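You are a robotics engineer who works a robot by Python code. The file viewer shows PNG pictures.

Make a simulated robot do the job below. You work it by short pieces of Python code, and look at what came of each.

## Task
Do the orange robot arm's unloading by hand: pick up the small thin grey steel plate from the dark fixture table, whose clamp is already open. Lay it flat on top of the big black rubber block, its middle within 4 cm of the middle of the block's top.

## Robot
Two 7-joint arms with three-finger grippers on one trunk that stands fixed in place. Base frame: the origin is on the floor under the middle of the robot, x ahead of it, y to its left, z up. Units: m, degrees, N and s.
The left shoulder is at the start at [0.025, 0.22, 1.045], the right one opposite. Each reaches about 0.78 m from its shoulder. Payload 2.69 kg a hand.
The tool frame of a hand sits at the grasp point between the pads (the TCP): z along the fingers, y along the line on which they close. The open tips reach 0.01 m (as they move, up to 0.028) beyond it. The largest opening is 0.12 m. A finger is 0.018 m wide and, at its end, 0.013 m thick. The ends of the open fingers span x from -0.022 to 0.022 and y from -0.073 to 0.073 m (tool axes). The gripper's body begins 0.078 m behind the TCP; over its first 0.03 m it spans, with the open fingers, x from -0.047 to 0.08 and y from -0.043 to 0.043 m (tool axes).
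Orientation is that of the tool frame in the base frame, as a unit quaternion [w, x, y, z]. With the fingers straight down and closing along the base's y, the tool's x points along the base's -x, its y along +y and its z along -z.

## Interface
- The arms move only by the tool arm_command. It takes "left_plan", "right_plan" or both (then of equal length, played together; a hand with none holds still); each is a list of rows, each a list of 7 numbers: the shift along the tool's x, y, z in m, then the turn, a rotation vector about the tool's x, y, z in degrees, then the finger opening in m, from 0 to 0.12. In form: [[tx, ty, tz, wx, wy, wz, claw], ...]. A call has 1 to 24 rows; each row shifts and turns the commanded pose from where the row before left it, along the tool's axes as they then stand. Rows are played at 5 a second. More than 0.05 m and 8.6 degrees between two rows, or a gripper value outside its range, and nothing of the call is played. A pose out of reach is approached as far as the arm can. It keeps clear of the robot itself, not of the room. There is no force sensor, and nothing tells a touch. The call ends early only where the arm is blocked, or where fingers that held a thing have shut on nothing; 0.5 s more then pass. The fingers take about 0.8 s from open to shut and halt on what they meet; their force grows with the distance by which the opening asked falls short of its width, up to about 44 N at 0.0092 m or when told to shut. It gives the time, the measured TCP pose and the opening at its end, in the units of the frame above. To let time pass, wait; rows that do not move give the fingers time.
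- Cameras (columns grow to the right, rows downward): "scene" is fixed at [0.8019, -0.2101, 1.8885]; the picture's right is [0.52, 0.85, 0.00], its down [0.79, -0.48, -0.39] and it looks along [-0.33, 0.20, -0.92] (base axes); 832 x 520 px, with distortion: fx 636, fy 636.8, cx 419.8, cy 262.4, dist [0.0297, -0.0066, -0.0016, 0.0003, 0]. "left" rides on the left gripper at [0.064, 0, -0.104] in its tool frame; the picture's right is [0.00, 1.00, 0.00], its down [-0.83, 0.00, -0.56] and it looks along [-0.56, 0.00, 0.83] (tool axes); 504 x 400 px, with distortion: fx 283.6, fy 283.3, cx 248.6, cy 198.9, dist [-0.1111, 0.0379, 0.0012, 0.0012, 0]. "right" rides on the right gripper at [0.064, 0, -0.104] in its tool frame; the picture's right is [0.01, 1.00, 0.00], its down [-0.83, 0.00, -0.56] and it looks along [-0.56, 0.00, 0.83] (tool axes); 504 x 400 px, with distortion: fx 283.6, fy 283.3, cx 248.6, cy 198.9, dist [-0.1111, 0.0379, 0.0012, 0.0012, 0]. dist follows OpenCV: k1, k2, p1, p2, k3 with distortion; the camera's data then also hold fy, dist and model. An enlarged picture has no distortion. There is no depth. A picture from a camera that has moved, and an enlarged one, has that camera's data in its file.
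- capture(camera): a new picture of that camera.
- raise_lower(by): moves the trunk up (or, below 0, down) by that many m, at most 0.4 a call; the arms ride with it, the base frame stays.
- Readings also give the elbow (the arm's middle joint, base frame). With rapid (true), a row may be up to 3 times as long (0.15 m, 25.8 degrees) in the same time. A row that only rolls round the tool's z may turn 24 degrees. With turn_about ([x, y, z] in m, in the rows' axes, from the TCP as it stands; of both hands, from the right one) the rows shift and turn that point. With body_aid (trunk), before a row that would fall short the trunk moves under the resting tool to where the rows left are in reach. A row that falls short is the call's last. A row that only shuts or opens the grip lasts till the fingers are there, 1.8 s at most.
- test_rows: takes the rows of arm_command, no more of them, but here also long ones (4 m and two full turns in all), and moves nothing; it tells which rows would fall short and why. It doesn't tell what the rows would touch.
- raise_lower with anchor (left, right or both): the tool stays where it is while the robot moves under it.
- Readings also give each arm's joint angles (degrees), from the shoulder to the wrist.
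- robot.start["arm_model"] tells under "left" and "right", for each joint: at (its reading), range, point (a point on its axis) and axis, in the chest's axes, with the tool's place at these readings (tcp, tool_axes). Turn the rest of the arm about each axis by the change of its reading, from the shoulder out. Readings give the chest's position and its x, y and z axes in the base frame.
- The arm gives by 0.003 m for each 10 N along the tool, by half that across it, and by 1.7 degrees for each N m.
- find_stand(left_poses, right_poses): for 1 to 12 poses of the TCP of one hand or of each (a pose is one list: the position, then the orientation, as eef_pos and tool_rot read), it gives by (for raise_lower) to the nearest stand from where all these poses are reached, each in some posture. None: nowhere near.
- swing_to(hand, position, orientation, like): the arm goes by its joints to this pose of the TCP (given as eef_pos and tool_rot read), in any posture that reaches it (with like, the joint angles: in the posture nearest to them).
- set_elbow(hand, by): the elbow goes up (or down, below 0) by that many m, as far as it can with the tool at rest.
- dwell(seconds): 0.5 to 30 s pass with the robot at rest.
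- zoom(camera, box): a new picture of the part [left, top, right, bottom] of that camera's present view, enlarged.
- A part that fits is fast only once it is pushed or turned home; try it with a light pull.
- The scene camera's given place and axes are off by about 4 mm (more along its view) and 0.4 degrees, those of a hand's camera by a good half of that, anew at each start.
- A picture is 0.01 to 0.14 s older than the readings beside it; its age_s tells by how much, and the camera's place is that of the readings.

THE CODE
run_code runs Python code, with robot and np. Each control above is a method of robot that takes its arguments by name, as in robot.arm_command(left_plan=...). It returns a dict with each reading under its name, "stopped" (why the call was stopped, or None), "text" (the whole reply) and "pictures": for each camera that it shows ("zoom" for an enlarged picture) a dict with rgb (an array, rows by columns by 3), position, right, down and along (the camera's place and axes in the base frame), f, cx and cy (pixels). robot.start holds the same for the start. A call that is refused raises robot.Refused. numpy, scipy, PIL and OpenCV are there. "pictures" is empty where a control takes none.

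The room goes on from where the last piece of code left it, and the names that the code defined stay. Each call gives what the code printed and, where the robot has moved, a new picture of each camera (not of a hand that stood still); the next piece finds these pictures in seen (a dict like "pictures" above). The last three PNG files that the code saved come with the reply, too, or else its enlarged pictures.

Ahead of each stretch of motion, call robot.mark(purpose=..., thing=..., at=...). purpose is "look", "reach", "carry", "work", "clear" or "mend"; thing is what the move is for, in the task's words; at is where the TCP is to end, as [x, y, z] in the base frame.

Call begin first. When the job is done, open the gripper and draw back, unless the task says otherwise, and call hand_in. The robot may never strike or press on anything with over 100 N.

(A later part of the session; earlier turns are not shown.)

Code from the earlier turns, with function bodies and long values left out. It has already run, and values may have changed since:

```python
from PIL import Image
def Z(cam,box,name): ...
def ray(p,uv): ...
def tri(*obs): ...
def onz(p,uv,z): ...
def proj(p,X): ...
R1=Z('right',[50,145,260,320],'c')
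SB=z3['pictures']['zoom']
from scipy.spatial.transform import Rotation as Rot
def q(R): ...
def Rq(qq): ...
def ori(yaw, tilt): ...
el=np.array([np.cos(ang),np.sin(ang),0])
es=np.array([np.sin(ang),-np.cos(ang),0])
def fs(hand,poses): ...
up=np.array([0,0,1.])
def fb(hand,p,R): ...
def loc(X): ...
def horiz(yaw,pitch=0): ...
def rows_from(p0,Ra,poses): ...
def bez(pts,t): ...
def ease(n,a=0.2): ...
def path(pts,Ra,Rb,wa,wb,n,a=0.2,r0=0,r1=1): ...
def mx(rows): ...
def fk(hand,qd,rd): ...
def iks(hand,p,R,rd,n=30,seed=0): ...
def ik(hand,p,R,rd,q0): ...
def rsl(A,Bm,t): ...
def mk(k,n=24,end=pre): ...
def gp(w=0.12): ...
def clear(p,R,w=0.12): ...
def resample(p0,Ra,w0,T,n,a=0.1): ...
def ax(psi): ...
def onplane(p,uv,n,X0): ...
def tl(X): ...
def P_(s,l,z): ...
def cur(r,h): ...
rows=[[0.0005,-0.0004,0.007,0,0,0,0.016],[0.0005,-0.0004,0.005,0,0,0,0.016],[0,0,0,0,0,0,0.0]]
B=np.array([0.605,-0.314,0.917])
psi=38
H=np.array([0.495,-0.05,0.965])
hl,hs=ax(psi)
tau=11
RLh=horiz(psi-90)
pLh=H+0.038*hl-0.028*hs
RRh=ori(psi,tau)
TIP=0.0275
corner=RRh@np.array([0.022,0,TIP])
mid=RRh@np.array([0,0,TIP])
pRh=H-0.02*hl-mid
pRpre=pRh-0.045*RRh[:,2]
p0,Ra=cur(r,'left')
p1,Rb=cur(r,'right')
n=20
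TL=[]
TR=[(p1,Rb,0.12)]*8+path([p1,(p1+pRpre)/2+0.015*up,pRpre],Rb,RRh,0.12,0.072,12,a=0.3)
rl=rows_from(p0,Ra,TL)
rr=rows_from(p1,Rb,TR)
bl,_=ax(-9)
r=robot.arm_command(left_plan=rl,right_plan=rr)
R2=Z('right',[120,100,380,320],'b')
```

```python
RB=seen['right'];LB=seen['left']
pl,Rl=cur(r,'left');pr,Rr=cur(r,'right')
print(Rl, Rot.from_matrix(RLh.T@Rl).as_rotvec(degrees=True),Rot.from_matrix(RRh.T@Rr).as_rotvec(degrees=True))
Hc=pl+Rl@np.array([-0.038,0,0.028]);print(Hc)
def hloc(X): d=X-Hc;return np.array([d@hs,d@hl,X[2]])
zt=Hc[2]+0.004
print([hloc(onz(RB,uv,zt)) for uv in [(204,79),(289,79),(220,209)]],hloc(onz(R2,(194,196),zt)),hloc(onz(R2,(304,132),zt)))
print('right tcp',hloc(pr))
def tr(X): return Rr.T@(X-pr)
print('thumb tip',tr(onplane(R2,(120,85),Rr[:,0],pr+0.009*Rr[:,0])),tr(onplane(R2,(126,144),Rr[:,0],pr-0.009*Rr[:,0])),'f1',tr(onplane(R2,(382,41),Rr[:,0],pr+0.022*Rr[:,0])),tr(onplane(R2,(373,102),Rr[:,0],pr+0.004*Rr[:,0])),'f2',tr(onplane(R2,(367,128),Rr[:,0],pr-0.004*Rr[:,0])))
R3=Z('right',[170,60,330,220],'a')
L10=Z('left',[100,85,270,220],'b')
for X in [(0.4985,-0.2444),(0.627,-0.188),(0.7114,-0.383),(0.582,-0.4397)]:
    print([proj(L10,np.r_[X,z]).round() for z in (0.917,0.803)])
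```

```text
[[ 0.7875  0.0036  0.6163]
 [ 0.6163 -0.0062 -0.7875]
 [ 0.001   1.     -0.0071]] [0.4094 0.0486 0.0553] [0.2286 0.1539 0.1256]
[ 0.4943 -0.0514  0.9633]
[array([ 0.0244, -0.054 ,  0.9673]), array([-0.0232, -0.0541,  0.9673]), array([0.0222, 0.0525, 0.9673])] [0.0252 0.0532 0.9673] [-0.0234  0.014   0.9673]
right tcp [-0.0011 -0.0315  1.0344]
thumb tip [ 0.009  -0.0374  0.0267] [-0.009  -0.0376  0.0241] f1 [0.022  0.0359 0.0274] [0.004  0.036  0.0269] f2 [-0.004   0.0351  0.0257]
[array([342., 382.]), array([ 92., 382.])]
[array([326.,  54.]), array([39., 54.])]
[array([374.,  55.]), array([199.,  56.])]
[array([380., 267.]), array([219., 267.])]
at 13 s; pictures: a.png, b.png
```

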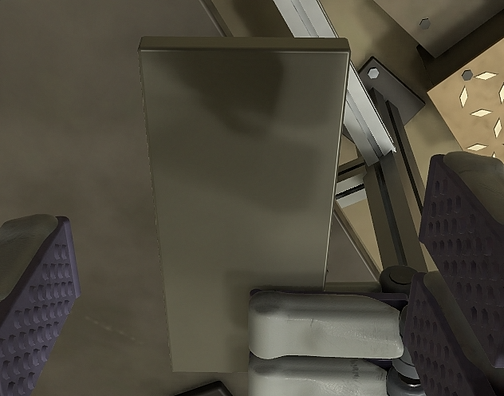

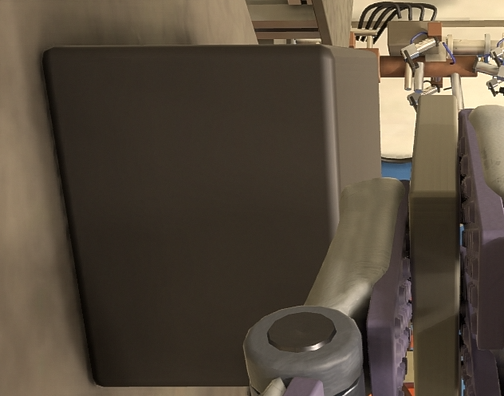

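```python
TIP=0.028
corner=RRh@np.array([0.022,0,TIP]);mid=RRh@np.array([0,0,TIP])
pRh=Hc-0.018*hl+0.0003*hs-mid;pRh[2]=Hc[2]-0.004-0.003-corner[2]
Rt=Rot.from_rotvec(-0.007*hl*0).as_matrix()@RRh
T=path([pr,pRh],Rr,Rr,0.072,0.066,6,a=0.35)+[(pRh,Rr,0.066)]
rows=rows_from(pr,Rr,T)+[[0,0,0,0,0,0,0.0]]
robot.mark(purpose='reach',thing='small thin grey steel plate',at=[float(v) for v in pRh])
r=robot.arm_command(right_plan=rows);print(r['text']);print(pRh)
L11=Z('left',[190,200,330,312],'a')
R4=Z('right',[150,60,370,260],'b')
S7=Z('scene',[340,245,470,330],'c')
```

```text
time: 15.6
left_eef_pos: [0.5074, -0.006, 0.9634]
left_tool_rot: [0.666, 0.671, 0.232, 0.23]
left_gripper_width: 0.008
left_joint angles: [101.6, 44.4, 79.2, 112.5, -39.5, 20.4, -146.8]
left_elbow: [0.2553, 0.4044, 1.0217]
right_eef_pos: [0.4771, -0.0655, 0.9882]
right_tool_rot: [0.09, -0.326, 0.941, 0.031]
right_gripper_width: 0.05
right_joint angles: [142.9, 18.5, 64.0, 79.9, -55.9, -75.3, 14.1]
right_elbow: [0.2602, -0.2874, 1.2078]
right joints allow a turn about the tool's z of: [200.0, -190.0]
trunk travel left (down, up): [-0.408, 0.03]
chest position: [0.0075, 0.0001, 1.0495]
chest axes: [[0.9629, 0.0, -0.2698], [0.0, 1.0, 0.0], [0.2698, 0.0, 0.9629]]
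[ 0.4761 -0.066   0.9879]
at 16 s; pictures: scene, right, a.png, b.png, c.png
```

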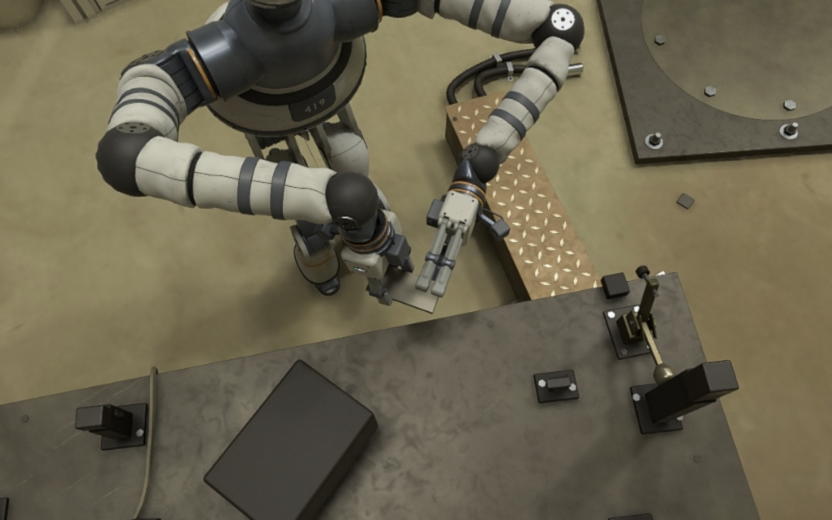

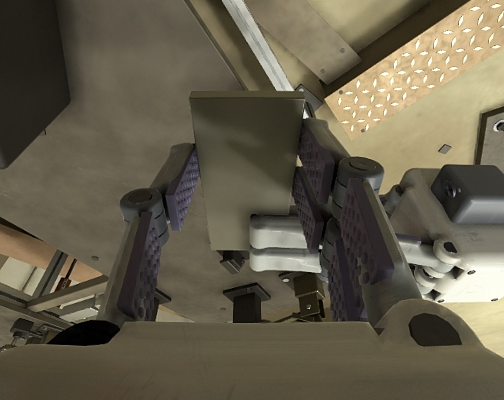

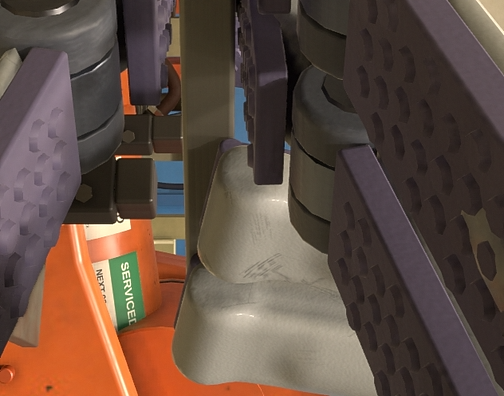

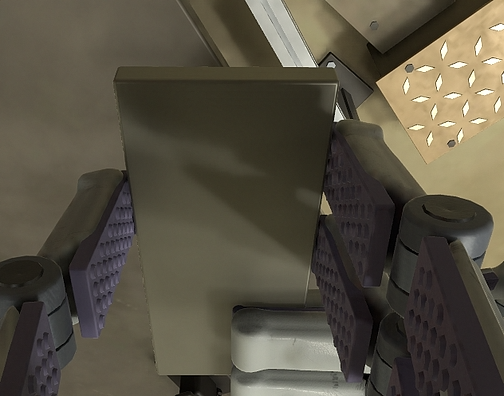

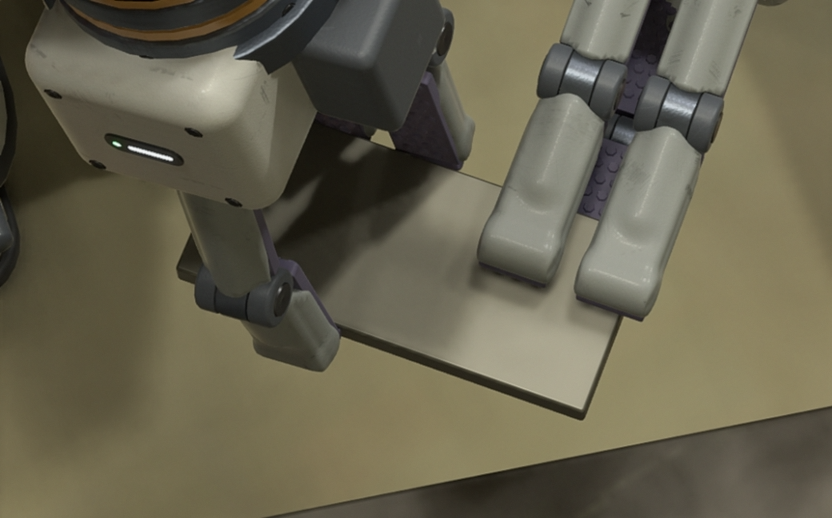

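```python
pl,Rl=cur(r,'left')
pLend=pl-0.09*hs
robot.mark(purpose='clear',thing='small thin grey steel plate',at=[float(v) for v in pLend])
rows=[[0,0,0,0,0,0,0.026]]
r=robot.arm_command(left_plan=rows);print(r['text'])
L12=Z('left',[150,95,350,320],'a')
R5=Z('right',[150,60,370,260],'b')
```

```text
time: 16.4
left_eef_pos: [0.5068, -0.0054, 0.9633]
left_tool_rot: [0.666, 0.672, 0.229, 0.227]
left_gripper_width: 0.0258
left_joint angles: [101.2, 44.7, 79.7, 112.4, -40.2, 19.5, -146.3]
left_elbow: [0.2518, 0.4054, 1.0224]
right_eef_pos: [0.4785, -0.0659, 0.9873]
right_tool_rot: [0.088, -0.324, 0.941, 0.03]
right_gripper_width: 0.05
right_joint angles: [142.8, 18.4, 63.9, 79.7, -55.9, -75.4, 14.0]
right_elbow: [0.26, -0.287, 1.2059]
left joints allow a turn about the tool's z of: [100.0, -360.0]
trunk travel left (down, up): [-0.408, 0.03]
chest position: [0.0075, 0.0001, 1.0495]
chest axes: [[0.9629, 0.0, -0.2698], [0.0, 1.0, 0.0], [0.2698, 0.0, 0.9629]]
at 16 s; pictures: scene, left, a.png, b.png
```

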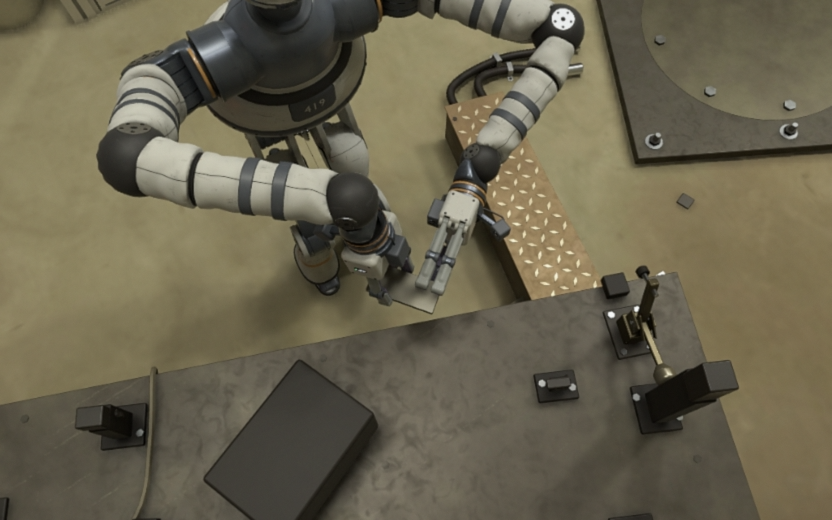

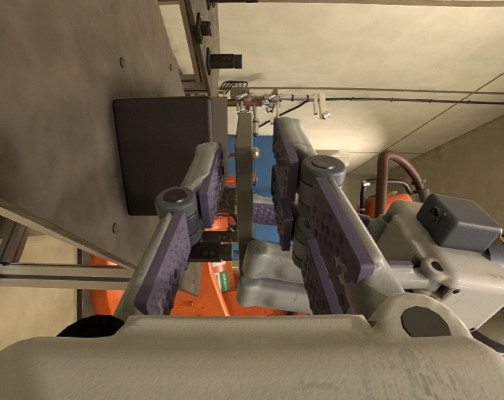

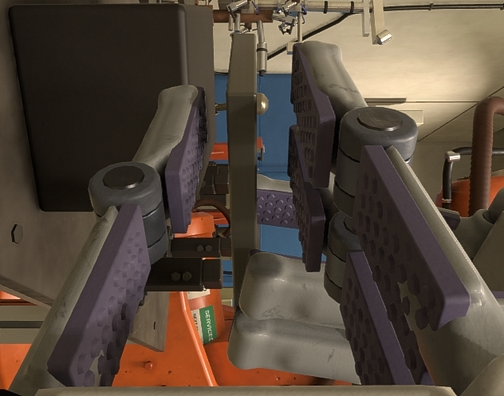

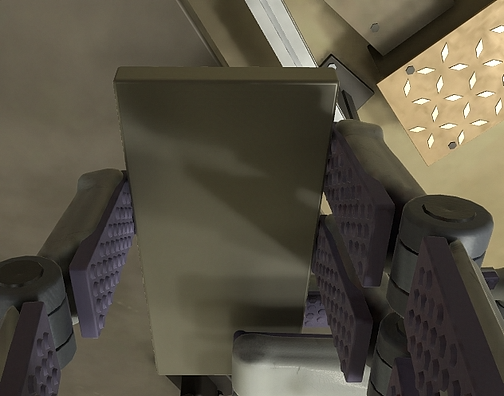

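```python
zb=0.921
a_=[onz(SB,uv,zb) for uv in [(414,57),(628,211),(139,400)]];b_=[onz(R1,uv,zb) for uv in [(299,131),(416,292),(157,371)]]
print(a_,b_,(a_[1]+a_[2])/2,(b_[0]+b_[2])/2)
print(tri((L10,(333,46)),(SB,(628,211))),tri((L10,(333,46)),(R1,(416,292))),tri((L10,(379,49)),(R1,(157,371))))
B=((a_[1]+a_[2])/2+(b_[0]+b_[2])/2)/2
Rgr=Rq([0.09,-0.326,0.941,0.031]);pc_t=Rgr.T@(np.array([0.4947,-0.0515,0.9632])-np.array([0.4771,-0.0655,0.9882]))
n_t=Rgr.T@Rq([0.666,0.671,0.232,0.23])[:,1]
print(pc_t,n_t,np.degrees(np.arcsin(n_t[:2])))
pr,Rr=cur(r,'right');pl,Rl=cur(r,'left')
def level(yaw,dip=0):
    R=ori(yaw,tau);n=R@n_t;v=np.cross(n,up);R=Rot.from_rotvec(v).as_matrix()@R
    return R@Rot.from_euler('y',dip,degrees=True).as_matrix()
for yw in [0,10,23.5]:
    Rp=level(yw,0.8);pp=B-0.006*bl+0.0055*up-Rp@pc_t
    print(yw,pp,ik('right',pp+0.02*up,Rp,r,r['right_joint angles']).round(),robot.test_rows(right_plan=rows_from(pr,Rr,[(pp+0.02*up,Rp,0),(pp,Rp,0)]))['text'],Rp@n_t)
```

```text
[array([ 0.4992, -0.242 ,  0.921 ]), array([ 0.6299, -0.1852,  0.921 ]), array([ 0.5824, -0.4397,  0.921 ])] [array([ 0.4928, -0.2438,  0.921 ]), array([ 0.6198, -0.187 ,  0.921 ]), array([ 0.7052, -0.3789,  0.921 ])] [ 0.6061 -0.3124  0.921 ] [ 0.599  -0.3114  0.921 ]
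(array([ 0.6293, -0.1853,  0.9199]), [0.00040997602943851965, 0.00040997602943867637]) (array([ 0.6277, -0.1871,  0.9178]), [0.002714241574773347, 0.002714241574773349]) (array([ 0.7136, -0.3822,  0.9183]), [0.0024759593811177092, 0.002475959381117888])
[-0.0173  0.0001  0.0288] [-0.1898 -0.0079 -0.9818] [-10.9398  -0.4551]
0 [ 0.5745 -0.3109  0.9518] [135.  28.  54.  47. -60. -83.  11.] every row is in reach [ 0.014  -0.      0.9999]
10 [ 0.5748 -0.3147  0.9518] [134.  29.  56.  45. -60. -84.  -0.] every row is in reach [0.0137 0.0024 0.9999]
23.5 [ 0.5763 -0.3197  0.9518] [132.  29.  58.  40. -59. -86. -17.] every row is in reach [0.0128 0.0056 0.9999]
at 16 s; pictures: scene
```

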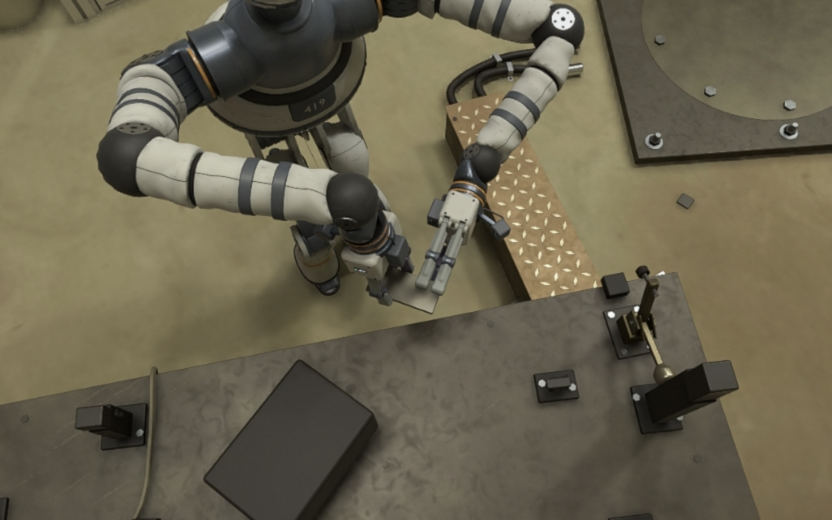

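```python
B=np.array([0.605,-0.3125,0.920])
Rp=level(23.5,0.8);pp=B-0.005*bl+0.0052*up-Rp@pc_t
ppre=pp+0.012*up
TL=path([pl,pl-0.07*hs],Rl,Rl,0.026,0.08,7,a=0.35)
TR=[(pr,Rr,0.0)]*2+path([pr,pr+0.08*hs,ppre+0.035*up+np.array([-0.01,0.04,0]),ppre],Rr,Rp,0,0,16,a=0.35,r0=0.1)
TL=TL+[TL[-1]]*(len(TR)-len(TL))
rl=rows_from(pl,Rl,TL);rr=rows_from(pr,Rr,TR)
tt=robot.test_rows(left_plan=rl,right_plan=rr)['text'];print(mx(rl),mx(rr),tt)
if 'every row' in tt:
    robot.mark(purpose='carry',thing='small thin grey steel plate',at=[float(v) for v in pp])
    r=robot.arm_command(left_plan=rl,right_plan=rr);print(r['text'],ppre)
    u,v=proj(robot.capture(camera='left')['pictures']['left'],B+0.01*up)
    L13=Z('left',[int(u-55),int(v-44),int(u+55),int(v+44)],'a')
    R6=Z('right',[150,60,370,260],'b')
    S8=Z('scene',[180,340,420,520],'c')
```

```text
(np.float64(0.015110132158590299), np.float64(6.783108614838273e-15)) (np.float64(0.031284101785865465), np.float64(1.5463479030147302)) every row is in reach
time: 20.4
left_eef_pos: [0.4645, 0.0499, 0.9614]
left_tool_rot: [0.666, 0.671, 0.23, 0.231]
left_gripper_width: 0.0807
left_joint angles: [98.2, 58.5, 80.4, 123.8, -47.0, 18.1, -143.8]
left_elbow: [0.2012, 0.4517, 1.0203]
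right_eef_pos: [0.5784, -0.3204, 0.9616]
right_tool_rot: [0.087, -0.205, 0.975, 0.016]
right_gripper_width: 0.05
right_joint angles: [130.7, 28.3, 55.9, 39.7, -57.0, -84.6, -17.9]
right_elbow: [0.2715, -0.335, 1.1472]
left joints allow a turn about the tool's z of: [100.0, -360.0]
right joints allow a turn about the tool's z of: [200.0, -150.0]
trunk travel left (down, up): [-0.408, 0.03]
chest position: [0.006, 0.0003, 1.0515]
chest axes: [[0.9642, 0.0, -0.2653], [0.0, 1.0, 0.0001], [0.2653, -0.0001, 0.9642]] [ 0.5797 -0.3205  0.9625]
at 20 s; pictures: scene, right, left, a.png, b.png, c.png
```

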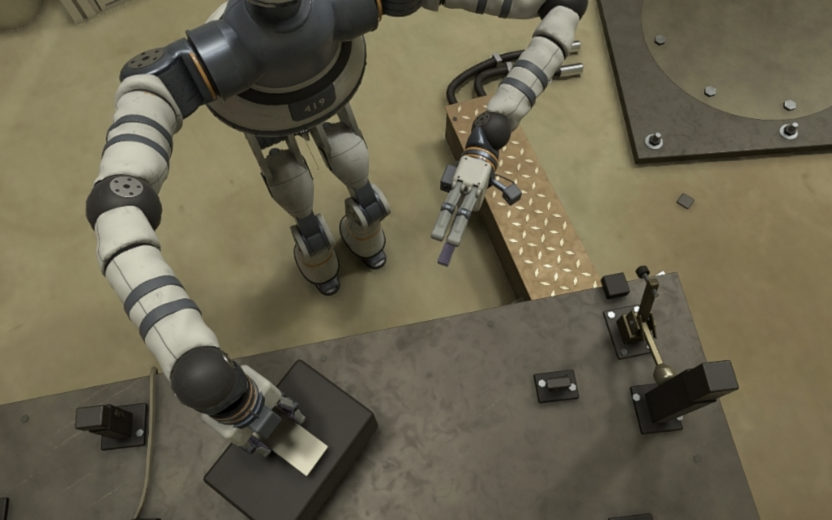

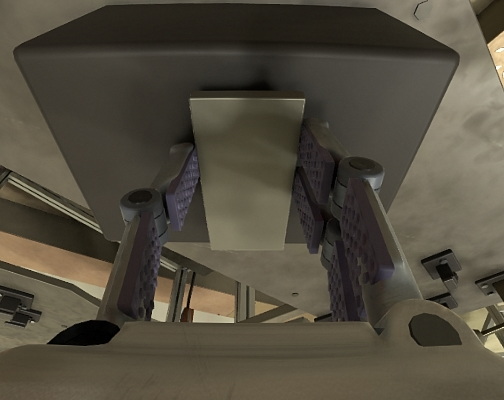

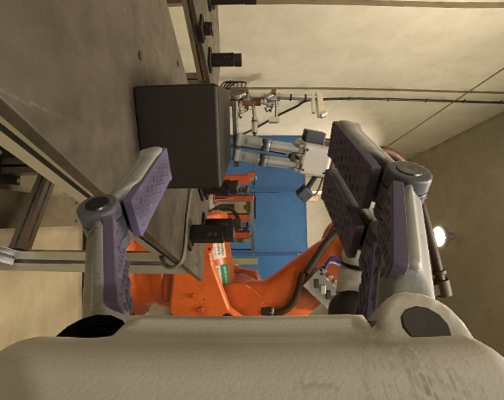

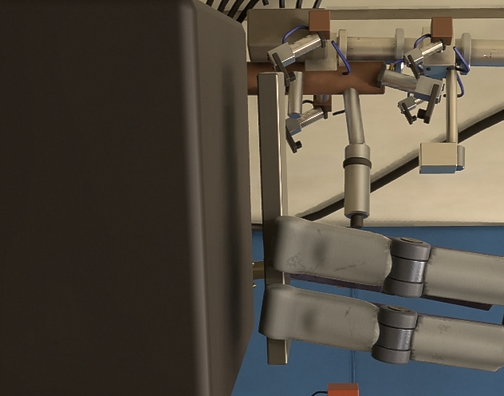

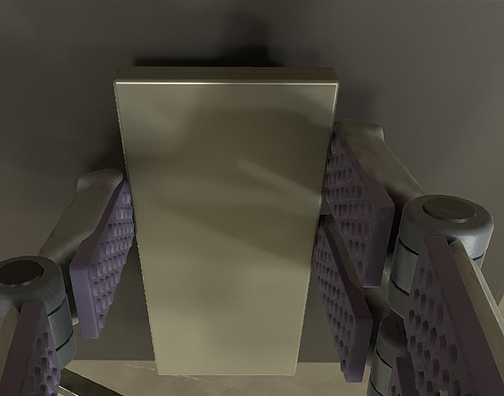

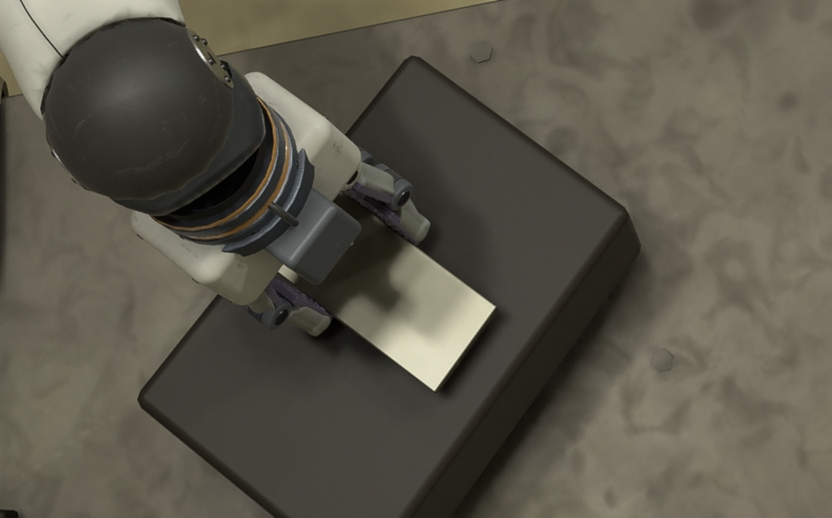

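```python
RD=seen['right'];LD=seen['left'];pr,Rr=cur(r,'right')
pc=pr+Rr@pc_t;print('plate centre',pc,'normal',Rr@n_t)
l_,s_=ax(23.5)
print('plate near-side bottom edge',[onplane(L13,uv,s_,pc-0.025*s_) for uv in [(258,73),(268,364)]],'finger',onplane(L13,(260,330),s_,pc-0.031*s_))
print('block near edge',[onplane(L13,uv,s_,B-0.1075*s_) for uv in [(196,20),(208,380)]],'far edge',[onplane(L13,uv,s_,B+0.1075*s_) for uv in [(247,40),(253,320)]])
print(tri((RD,(460,53)),(SB,(414,57))),tri((RD,(13,49)),(SB,(139,400))))
print([onz(RD,uv,0.92) for uv in [(460,53),(13,49),(107,240)]])
```

```text
plate centre [ 0.5987 -0.3115  0.9363] normal [0.0141 0.0024 0.9999]
plate near-side bottom edge [array([ 0.6392, -0.2666,  0.9342]), array([ 0.5401, -0.3097,  0.9354])] finger [ 0.5512 -0.2983  0.933 ]
block near edge [array([ 0.6216, -0.1881,  0.9208]), array([ 0.5203, -0.2321,  0.9202])] far edge [array([ 0.7066, -0.3856,  0.9211]), array([ 0.5864, -0.4378,  0.9205])]
(array([ 0.4953, -0.2423,  0.9096]), [0.00032020166143960225, 0.00032020166143971706]) (array([ 0.5806, -0.4418,  0.9148]), [0.0007842567894098622, 0.0007842567894099418])
[array([ 0.4956, -0.2501,  0.92  ]), array([ 0.5775, -0.4393,  0.92  ]), array([ 0.7086, -0.3849,  0.92  ])]
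at 20 s; pictures: none, as the robot has not moved
```

```python
pt=pr-0.0125*up+0.002*bl
Rt=Rr@Rot.from_euler('y',0.6,degrees=True).as_matrix()
rows=rows_from(pr,Rr,path([pr,pt],Rr,Rt,0,0,4,a=0.4))
robot.mark(purpose='carry',thing='small thin grey steel plate',at=[float(v) for v in pt])
r=robot.arm_command(right_plan=rows);print(r['text'],pt)
L14=Z('left',[int(u-50),int(v-40),int(u+50),int(v+40)],'a')
R7=Z('right',[150,60,370,260],'b')
```

```text
time: 21.4
left_eef_pos: [0.4643, 0.05, 0.9616]
left_tool_rot: [0.667, 0.67, 0.23, 0.231]
left_gripper_width: 0.0807
left_joint angles: [98.2, 58.5, 80.4, 123.8, -47.0, 18.1, -143.8]
left_elbow: [0.2012, 0.4517, 1.0203]
right_eef_pos: [0.5791, -0.321, 0.9512]
right_tool_rot: [0.085, -0.205, 0.975, 0.016]
right_gripper_width: 0.05
right_joint angles: [129.6, 28.6, 55.6, 40.1, -56.9, -83.3, -18.1]
right_elbow: [0.2752, -0.3416, 1.1395]
right joints allow a turn about the tool's z of: [200.0, -150.0]
trunk travel left (down, up): [-0.408, 0.03]
chest position: [0.0058, 0.0003, 1.0516]
chest axes: [[0.9643, 0.0, -0.2649], [0.0, 1.0, 0.0001], [0.2649, -0.0001, 0.9643]] [ 0.5804 -0.3207  0.9491]
at 21 s; pictures: scene, right, a.png, b.png
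```

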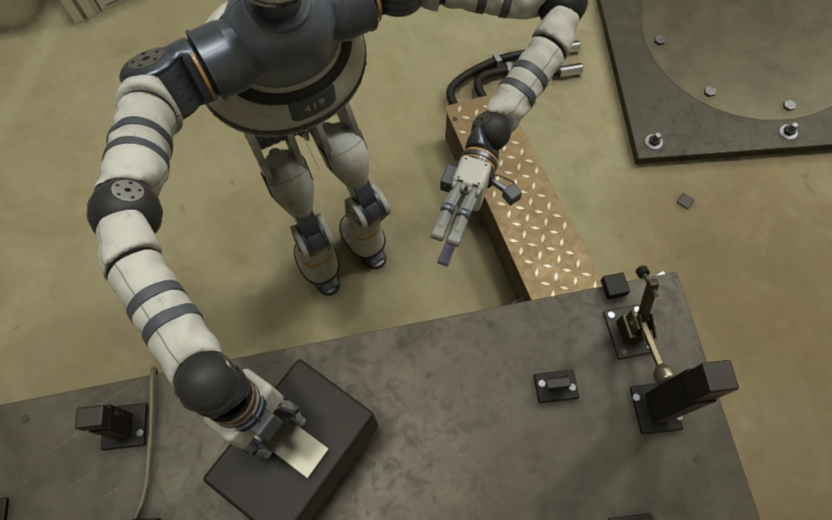

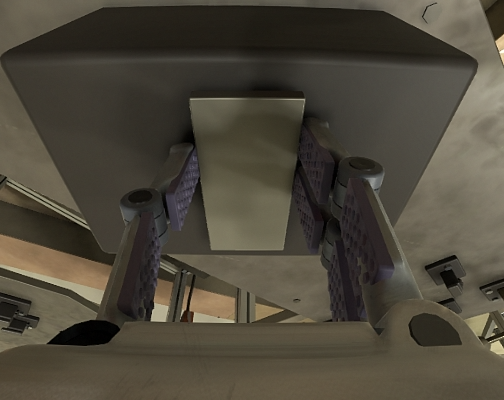

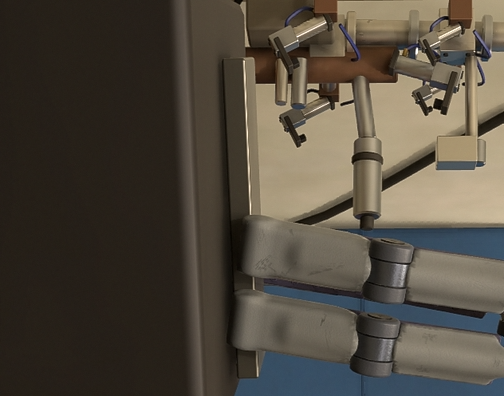

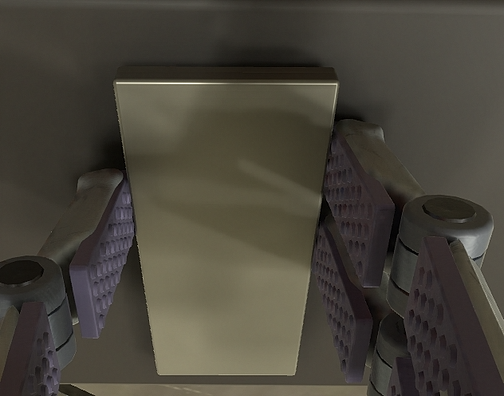

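```python
pr,Rr=cur(r,'right');pc=pr+Rr@pc_t;print(pc,Rr@n_t)
print('plate near-side bottom edge',[onplane(L14,uv,s_,pc-0.025*s_) for uv in [(223,59),(238,378)]],'finger',onplane(L14,(231,340),s_,pc-0.031*s_))
print('block near edge',[onplane(L14,uv,s_,B-0.1075*s_) for uv in [(190,20),(204,380)]],'far edge',[onplane(L14,uv,s_,B+0.1075*s_) for uv in [(245,30)]])
L15=Z('left',[205,104,265,134],'a')
L16=Z('left',[205,140,265,182],'b')
for p,nm in ((L15,'a'),(L16,'b')):
    Image.fromarray(np.clip(p['rgb'].astype(float)*2.5,0,255).astype(np.uint8)).resize((1008,792),Image.BICUBIC).save(nm+'.png')
S9=Z('scene',[230,400,360,490],'c')
```

```text
[ 0.5993 -0.3121  0.9258] [0.018  0.0032 0.9998]
plate near-side bottom edge [array([ 0.6396, -0.2673,  0.9227]), array([ 0.5408, -0.3103,  0.9245])] finger [ 0.5521 -0.2988  0.9229]
block near edge [array([ 0.6171, -0.19  ,  0.9209]), array([ 0.5251, -0.23  ,  0.9209])] far edge [array([ 0.704 , -0.3867,  0.9209])]
at 21 s; pictures: a.png, b.png, c.png
```

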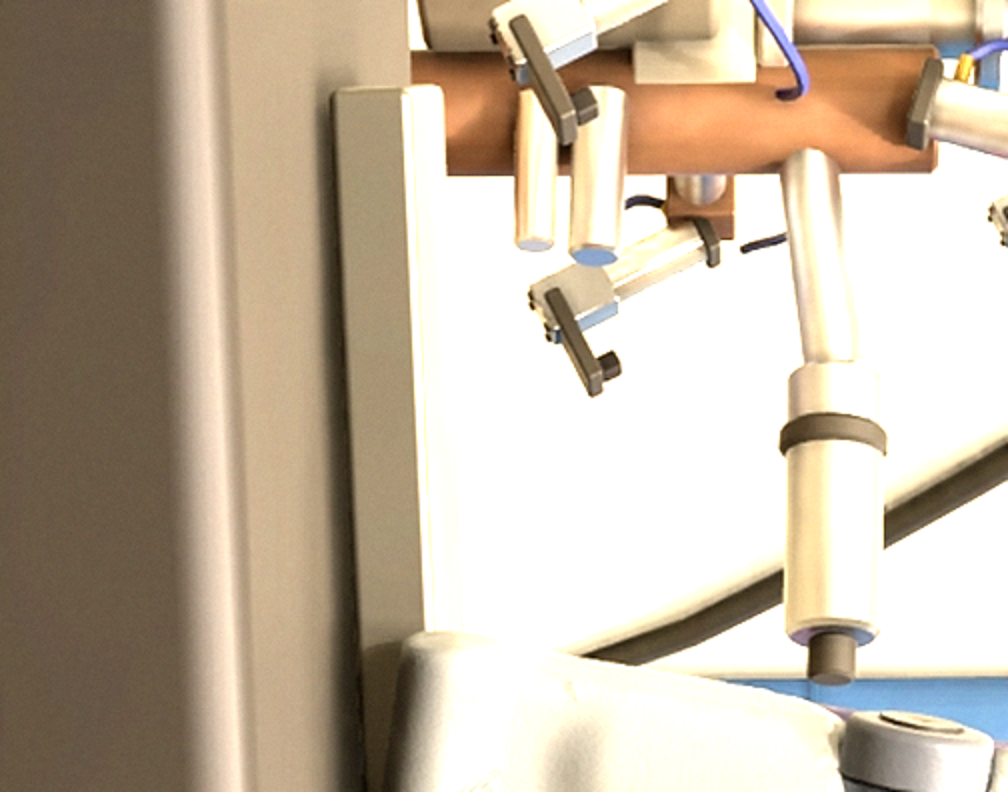

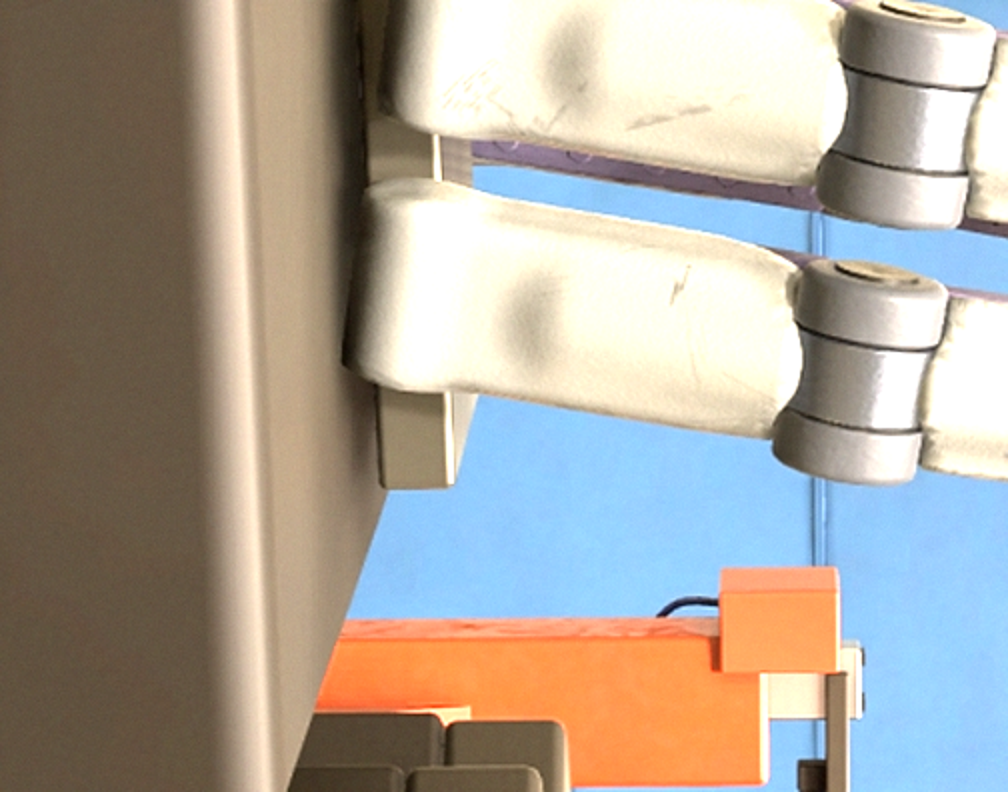

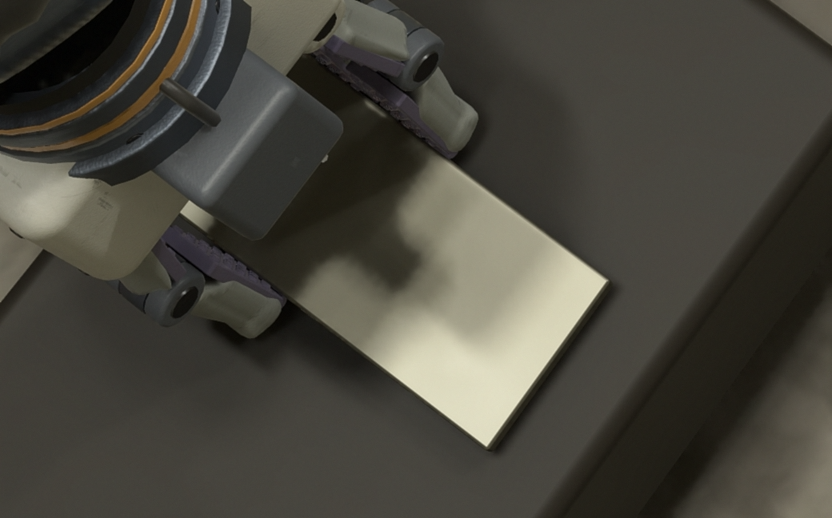

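```python
pt=pr-0.0015*up
pend=pt+np.array([-0.13,0.02,0.10])
T=path([pt,pt+np.array([-0.008,0,0.06]),pend],Rr,Rr,0.075,0.10,9,a=0.35)
tt=robot.test_rows(right_plan=rows_from(pr,Rr,[(pt,Rr,0),(pt,Rr,0.075)]+T))['text'];print(tt)
if 'every row' in tt:
    r=robot.arm_command(right_plan=rows_from(pr,Rr,[(pt,Rr,0.0)]));print(r['right_eef_pos'])
    robot.mark(purpose='clear',thing='small thin grey steel plate',at=[float(v) for v in pend])
    r=robot.arm_command(right_plan=[[0,0,0,0,0,0,0.075]]+rows_from(pt,Rr,T));print(r['text'])
    S10=Z('scene',[180,340,420,520],'a')
    L17=Z('left',[180,80,290,190],'b')
    S11=Z('scene',[520,250,760,450],'c')
```

```text
every row is in reach
[0.5792, -0.321, 0.9511]
time: 24.9
left_eef_pos: [0.4641, 0.05, 0.9616]
left_tool_rot: [0.667, 0.671, 0.229, 0.231]
left_gripper_width: 0.0807
left_joint angles: [98.6, 58.5, 80.3, 124.0, -46.6, 18.2, -144.0]
left_elbow: [0.204, 0.4544, 1.0195]
right_eef_pos: [0.4489, -0.2985, 1.0489]
right_tool_rot: [0.083, -0.204, 0.975, 0.015]
right_gripper_width: 0.101
right_joint angles: [155.9, 47.4, 57.3, 83.0, -60.6, -91.6, 5.3]
right_elbow: [0.1797, -0.4193, 1.2005]
right joints allow a turn about the tool's z of: [170.0, -180.0]
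trunk travel left (down, up): [-0.408, 0.03]
chest position: [0.0074, 0.0001, 1.0505]
chest axes: [[0.9633, 0.0, -0.2685], [0.0, 1.0, 0.0], [0.2685, 0.0, 0.9633]]
at 25 s; pictures: scene, right, a.png, b.png, c.png
```

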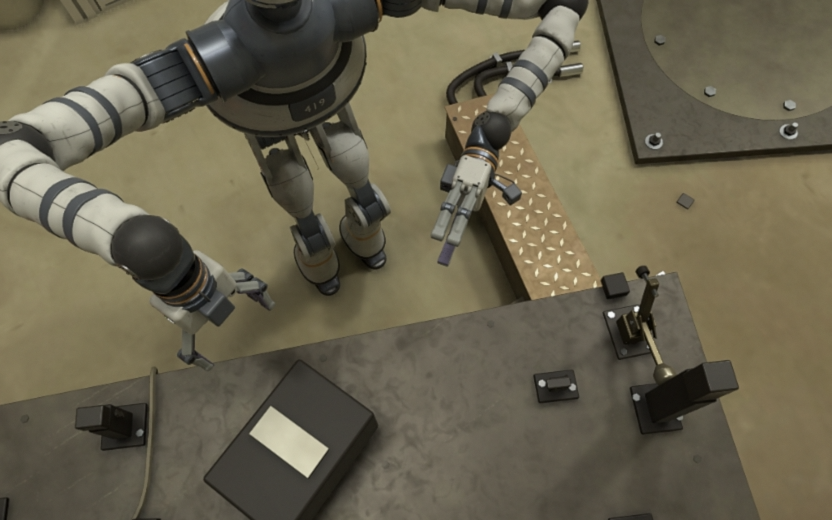

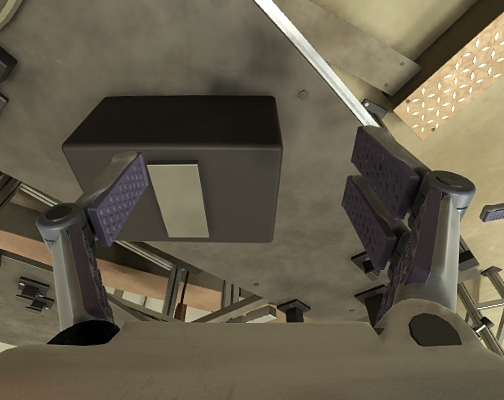

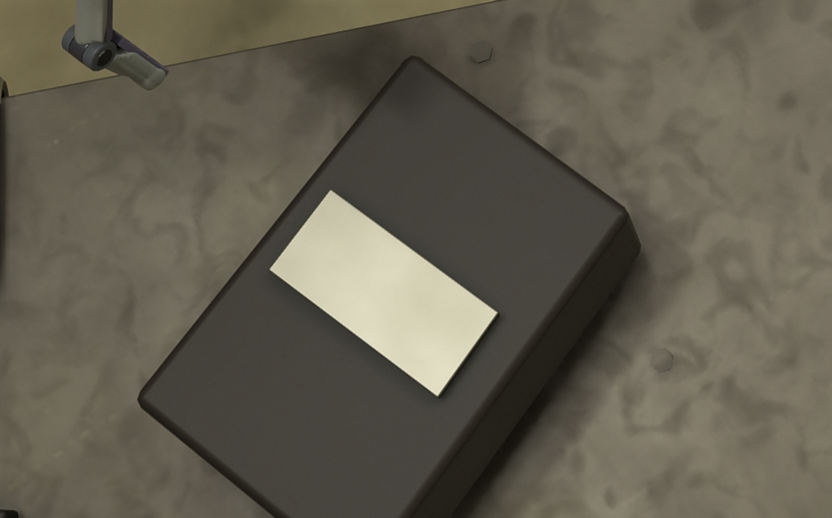

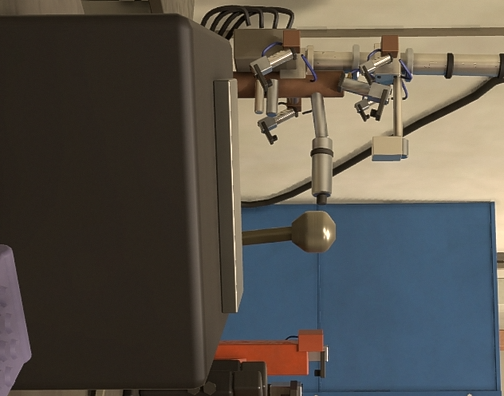

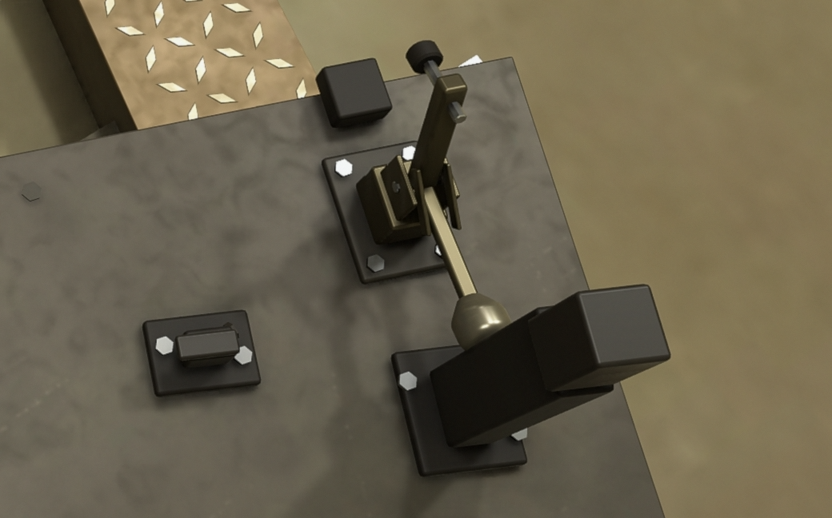

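```python
pcs=np.mean([onz(S10,uv,0.928) for uv in [(331,190),(497,313),(438,396),(270,269)]],axis=0)
bcs=np.mean([onz(S10,uv,0.92) for uv in [(628,211),(139,400)]],axis=0)
print(pcs,bcs,np.linalg.norm((pcs-bcs)[:2]))
```

```text
[ 0.6006 -0.3109  0.928 ] [ 0.6059 -0.3125  0.92  ] 0.005544305251887119
at 25 s; pictures: none, as the robot has not moved
```

Request:
hand_in()

```text
Handed in.
```

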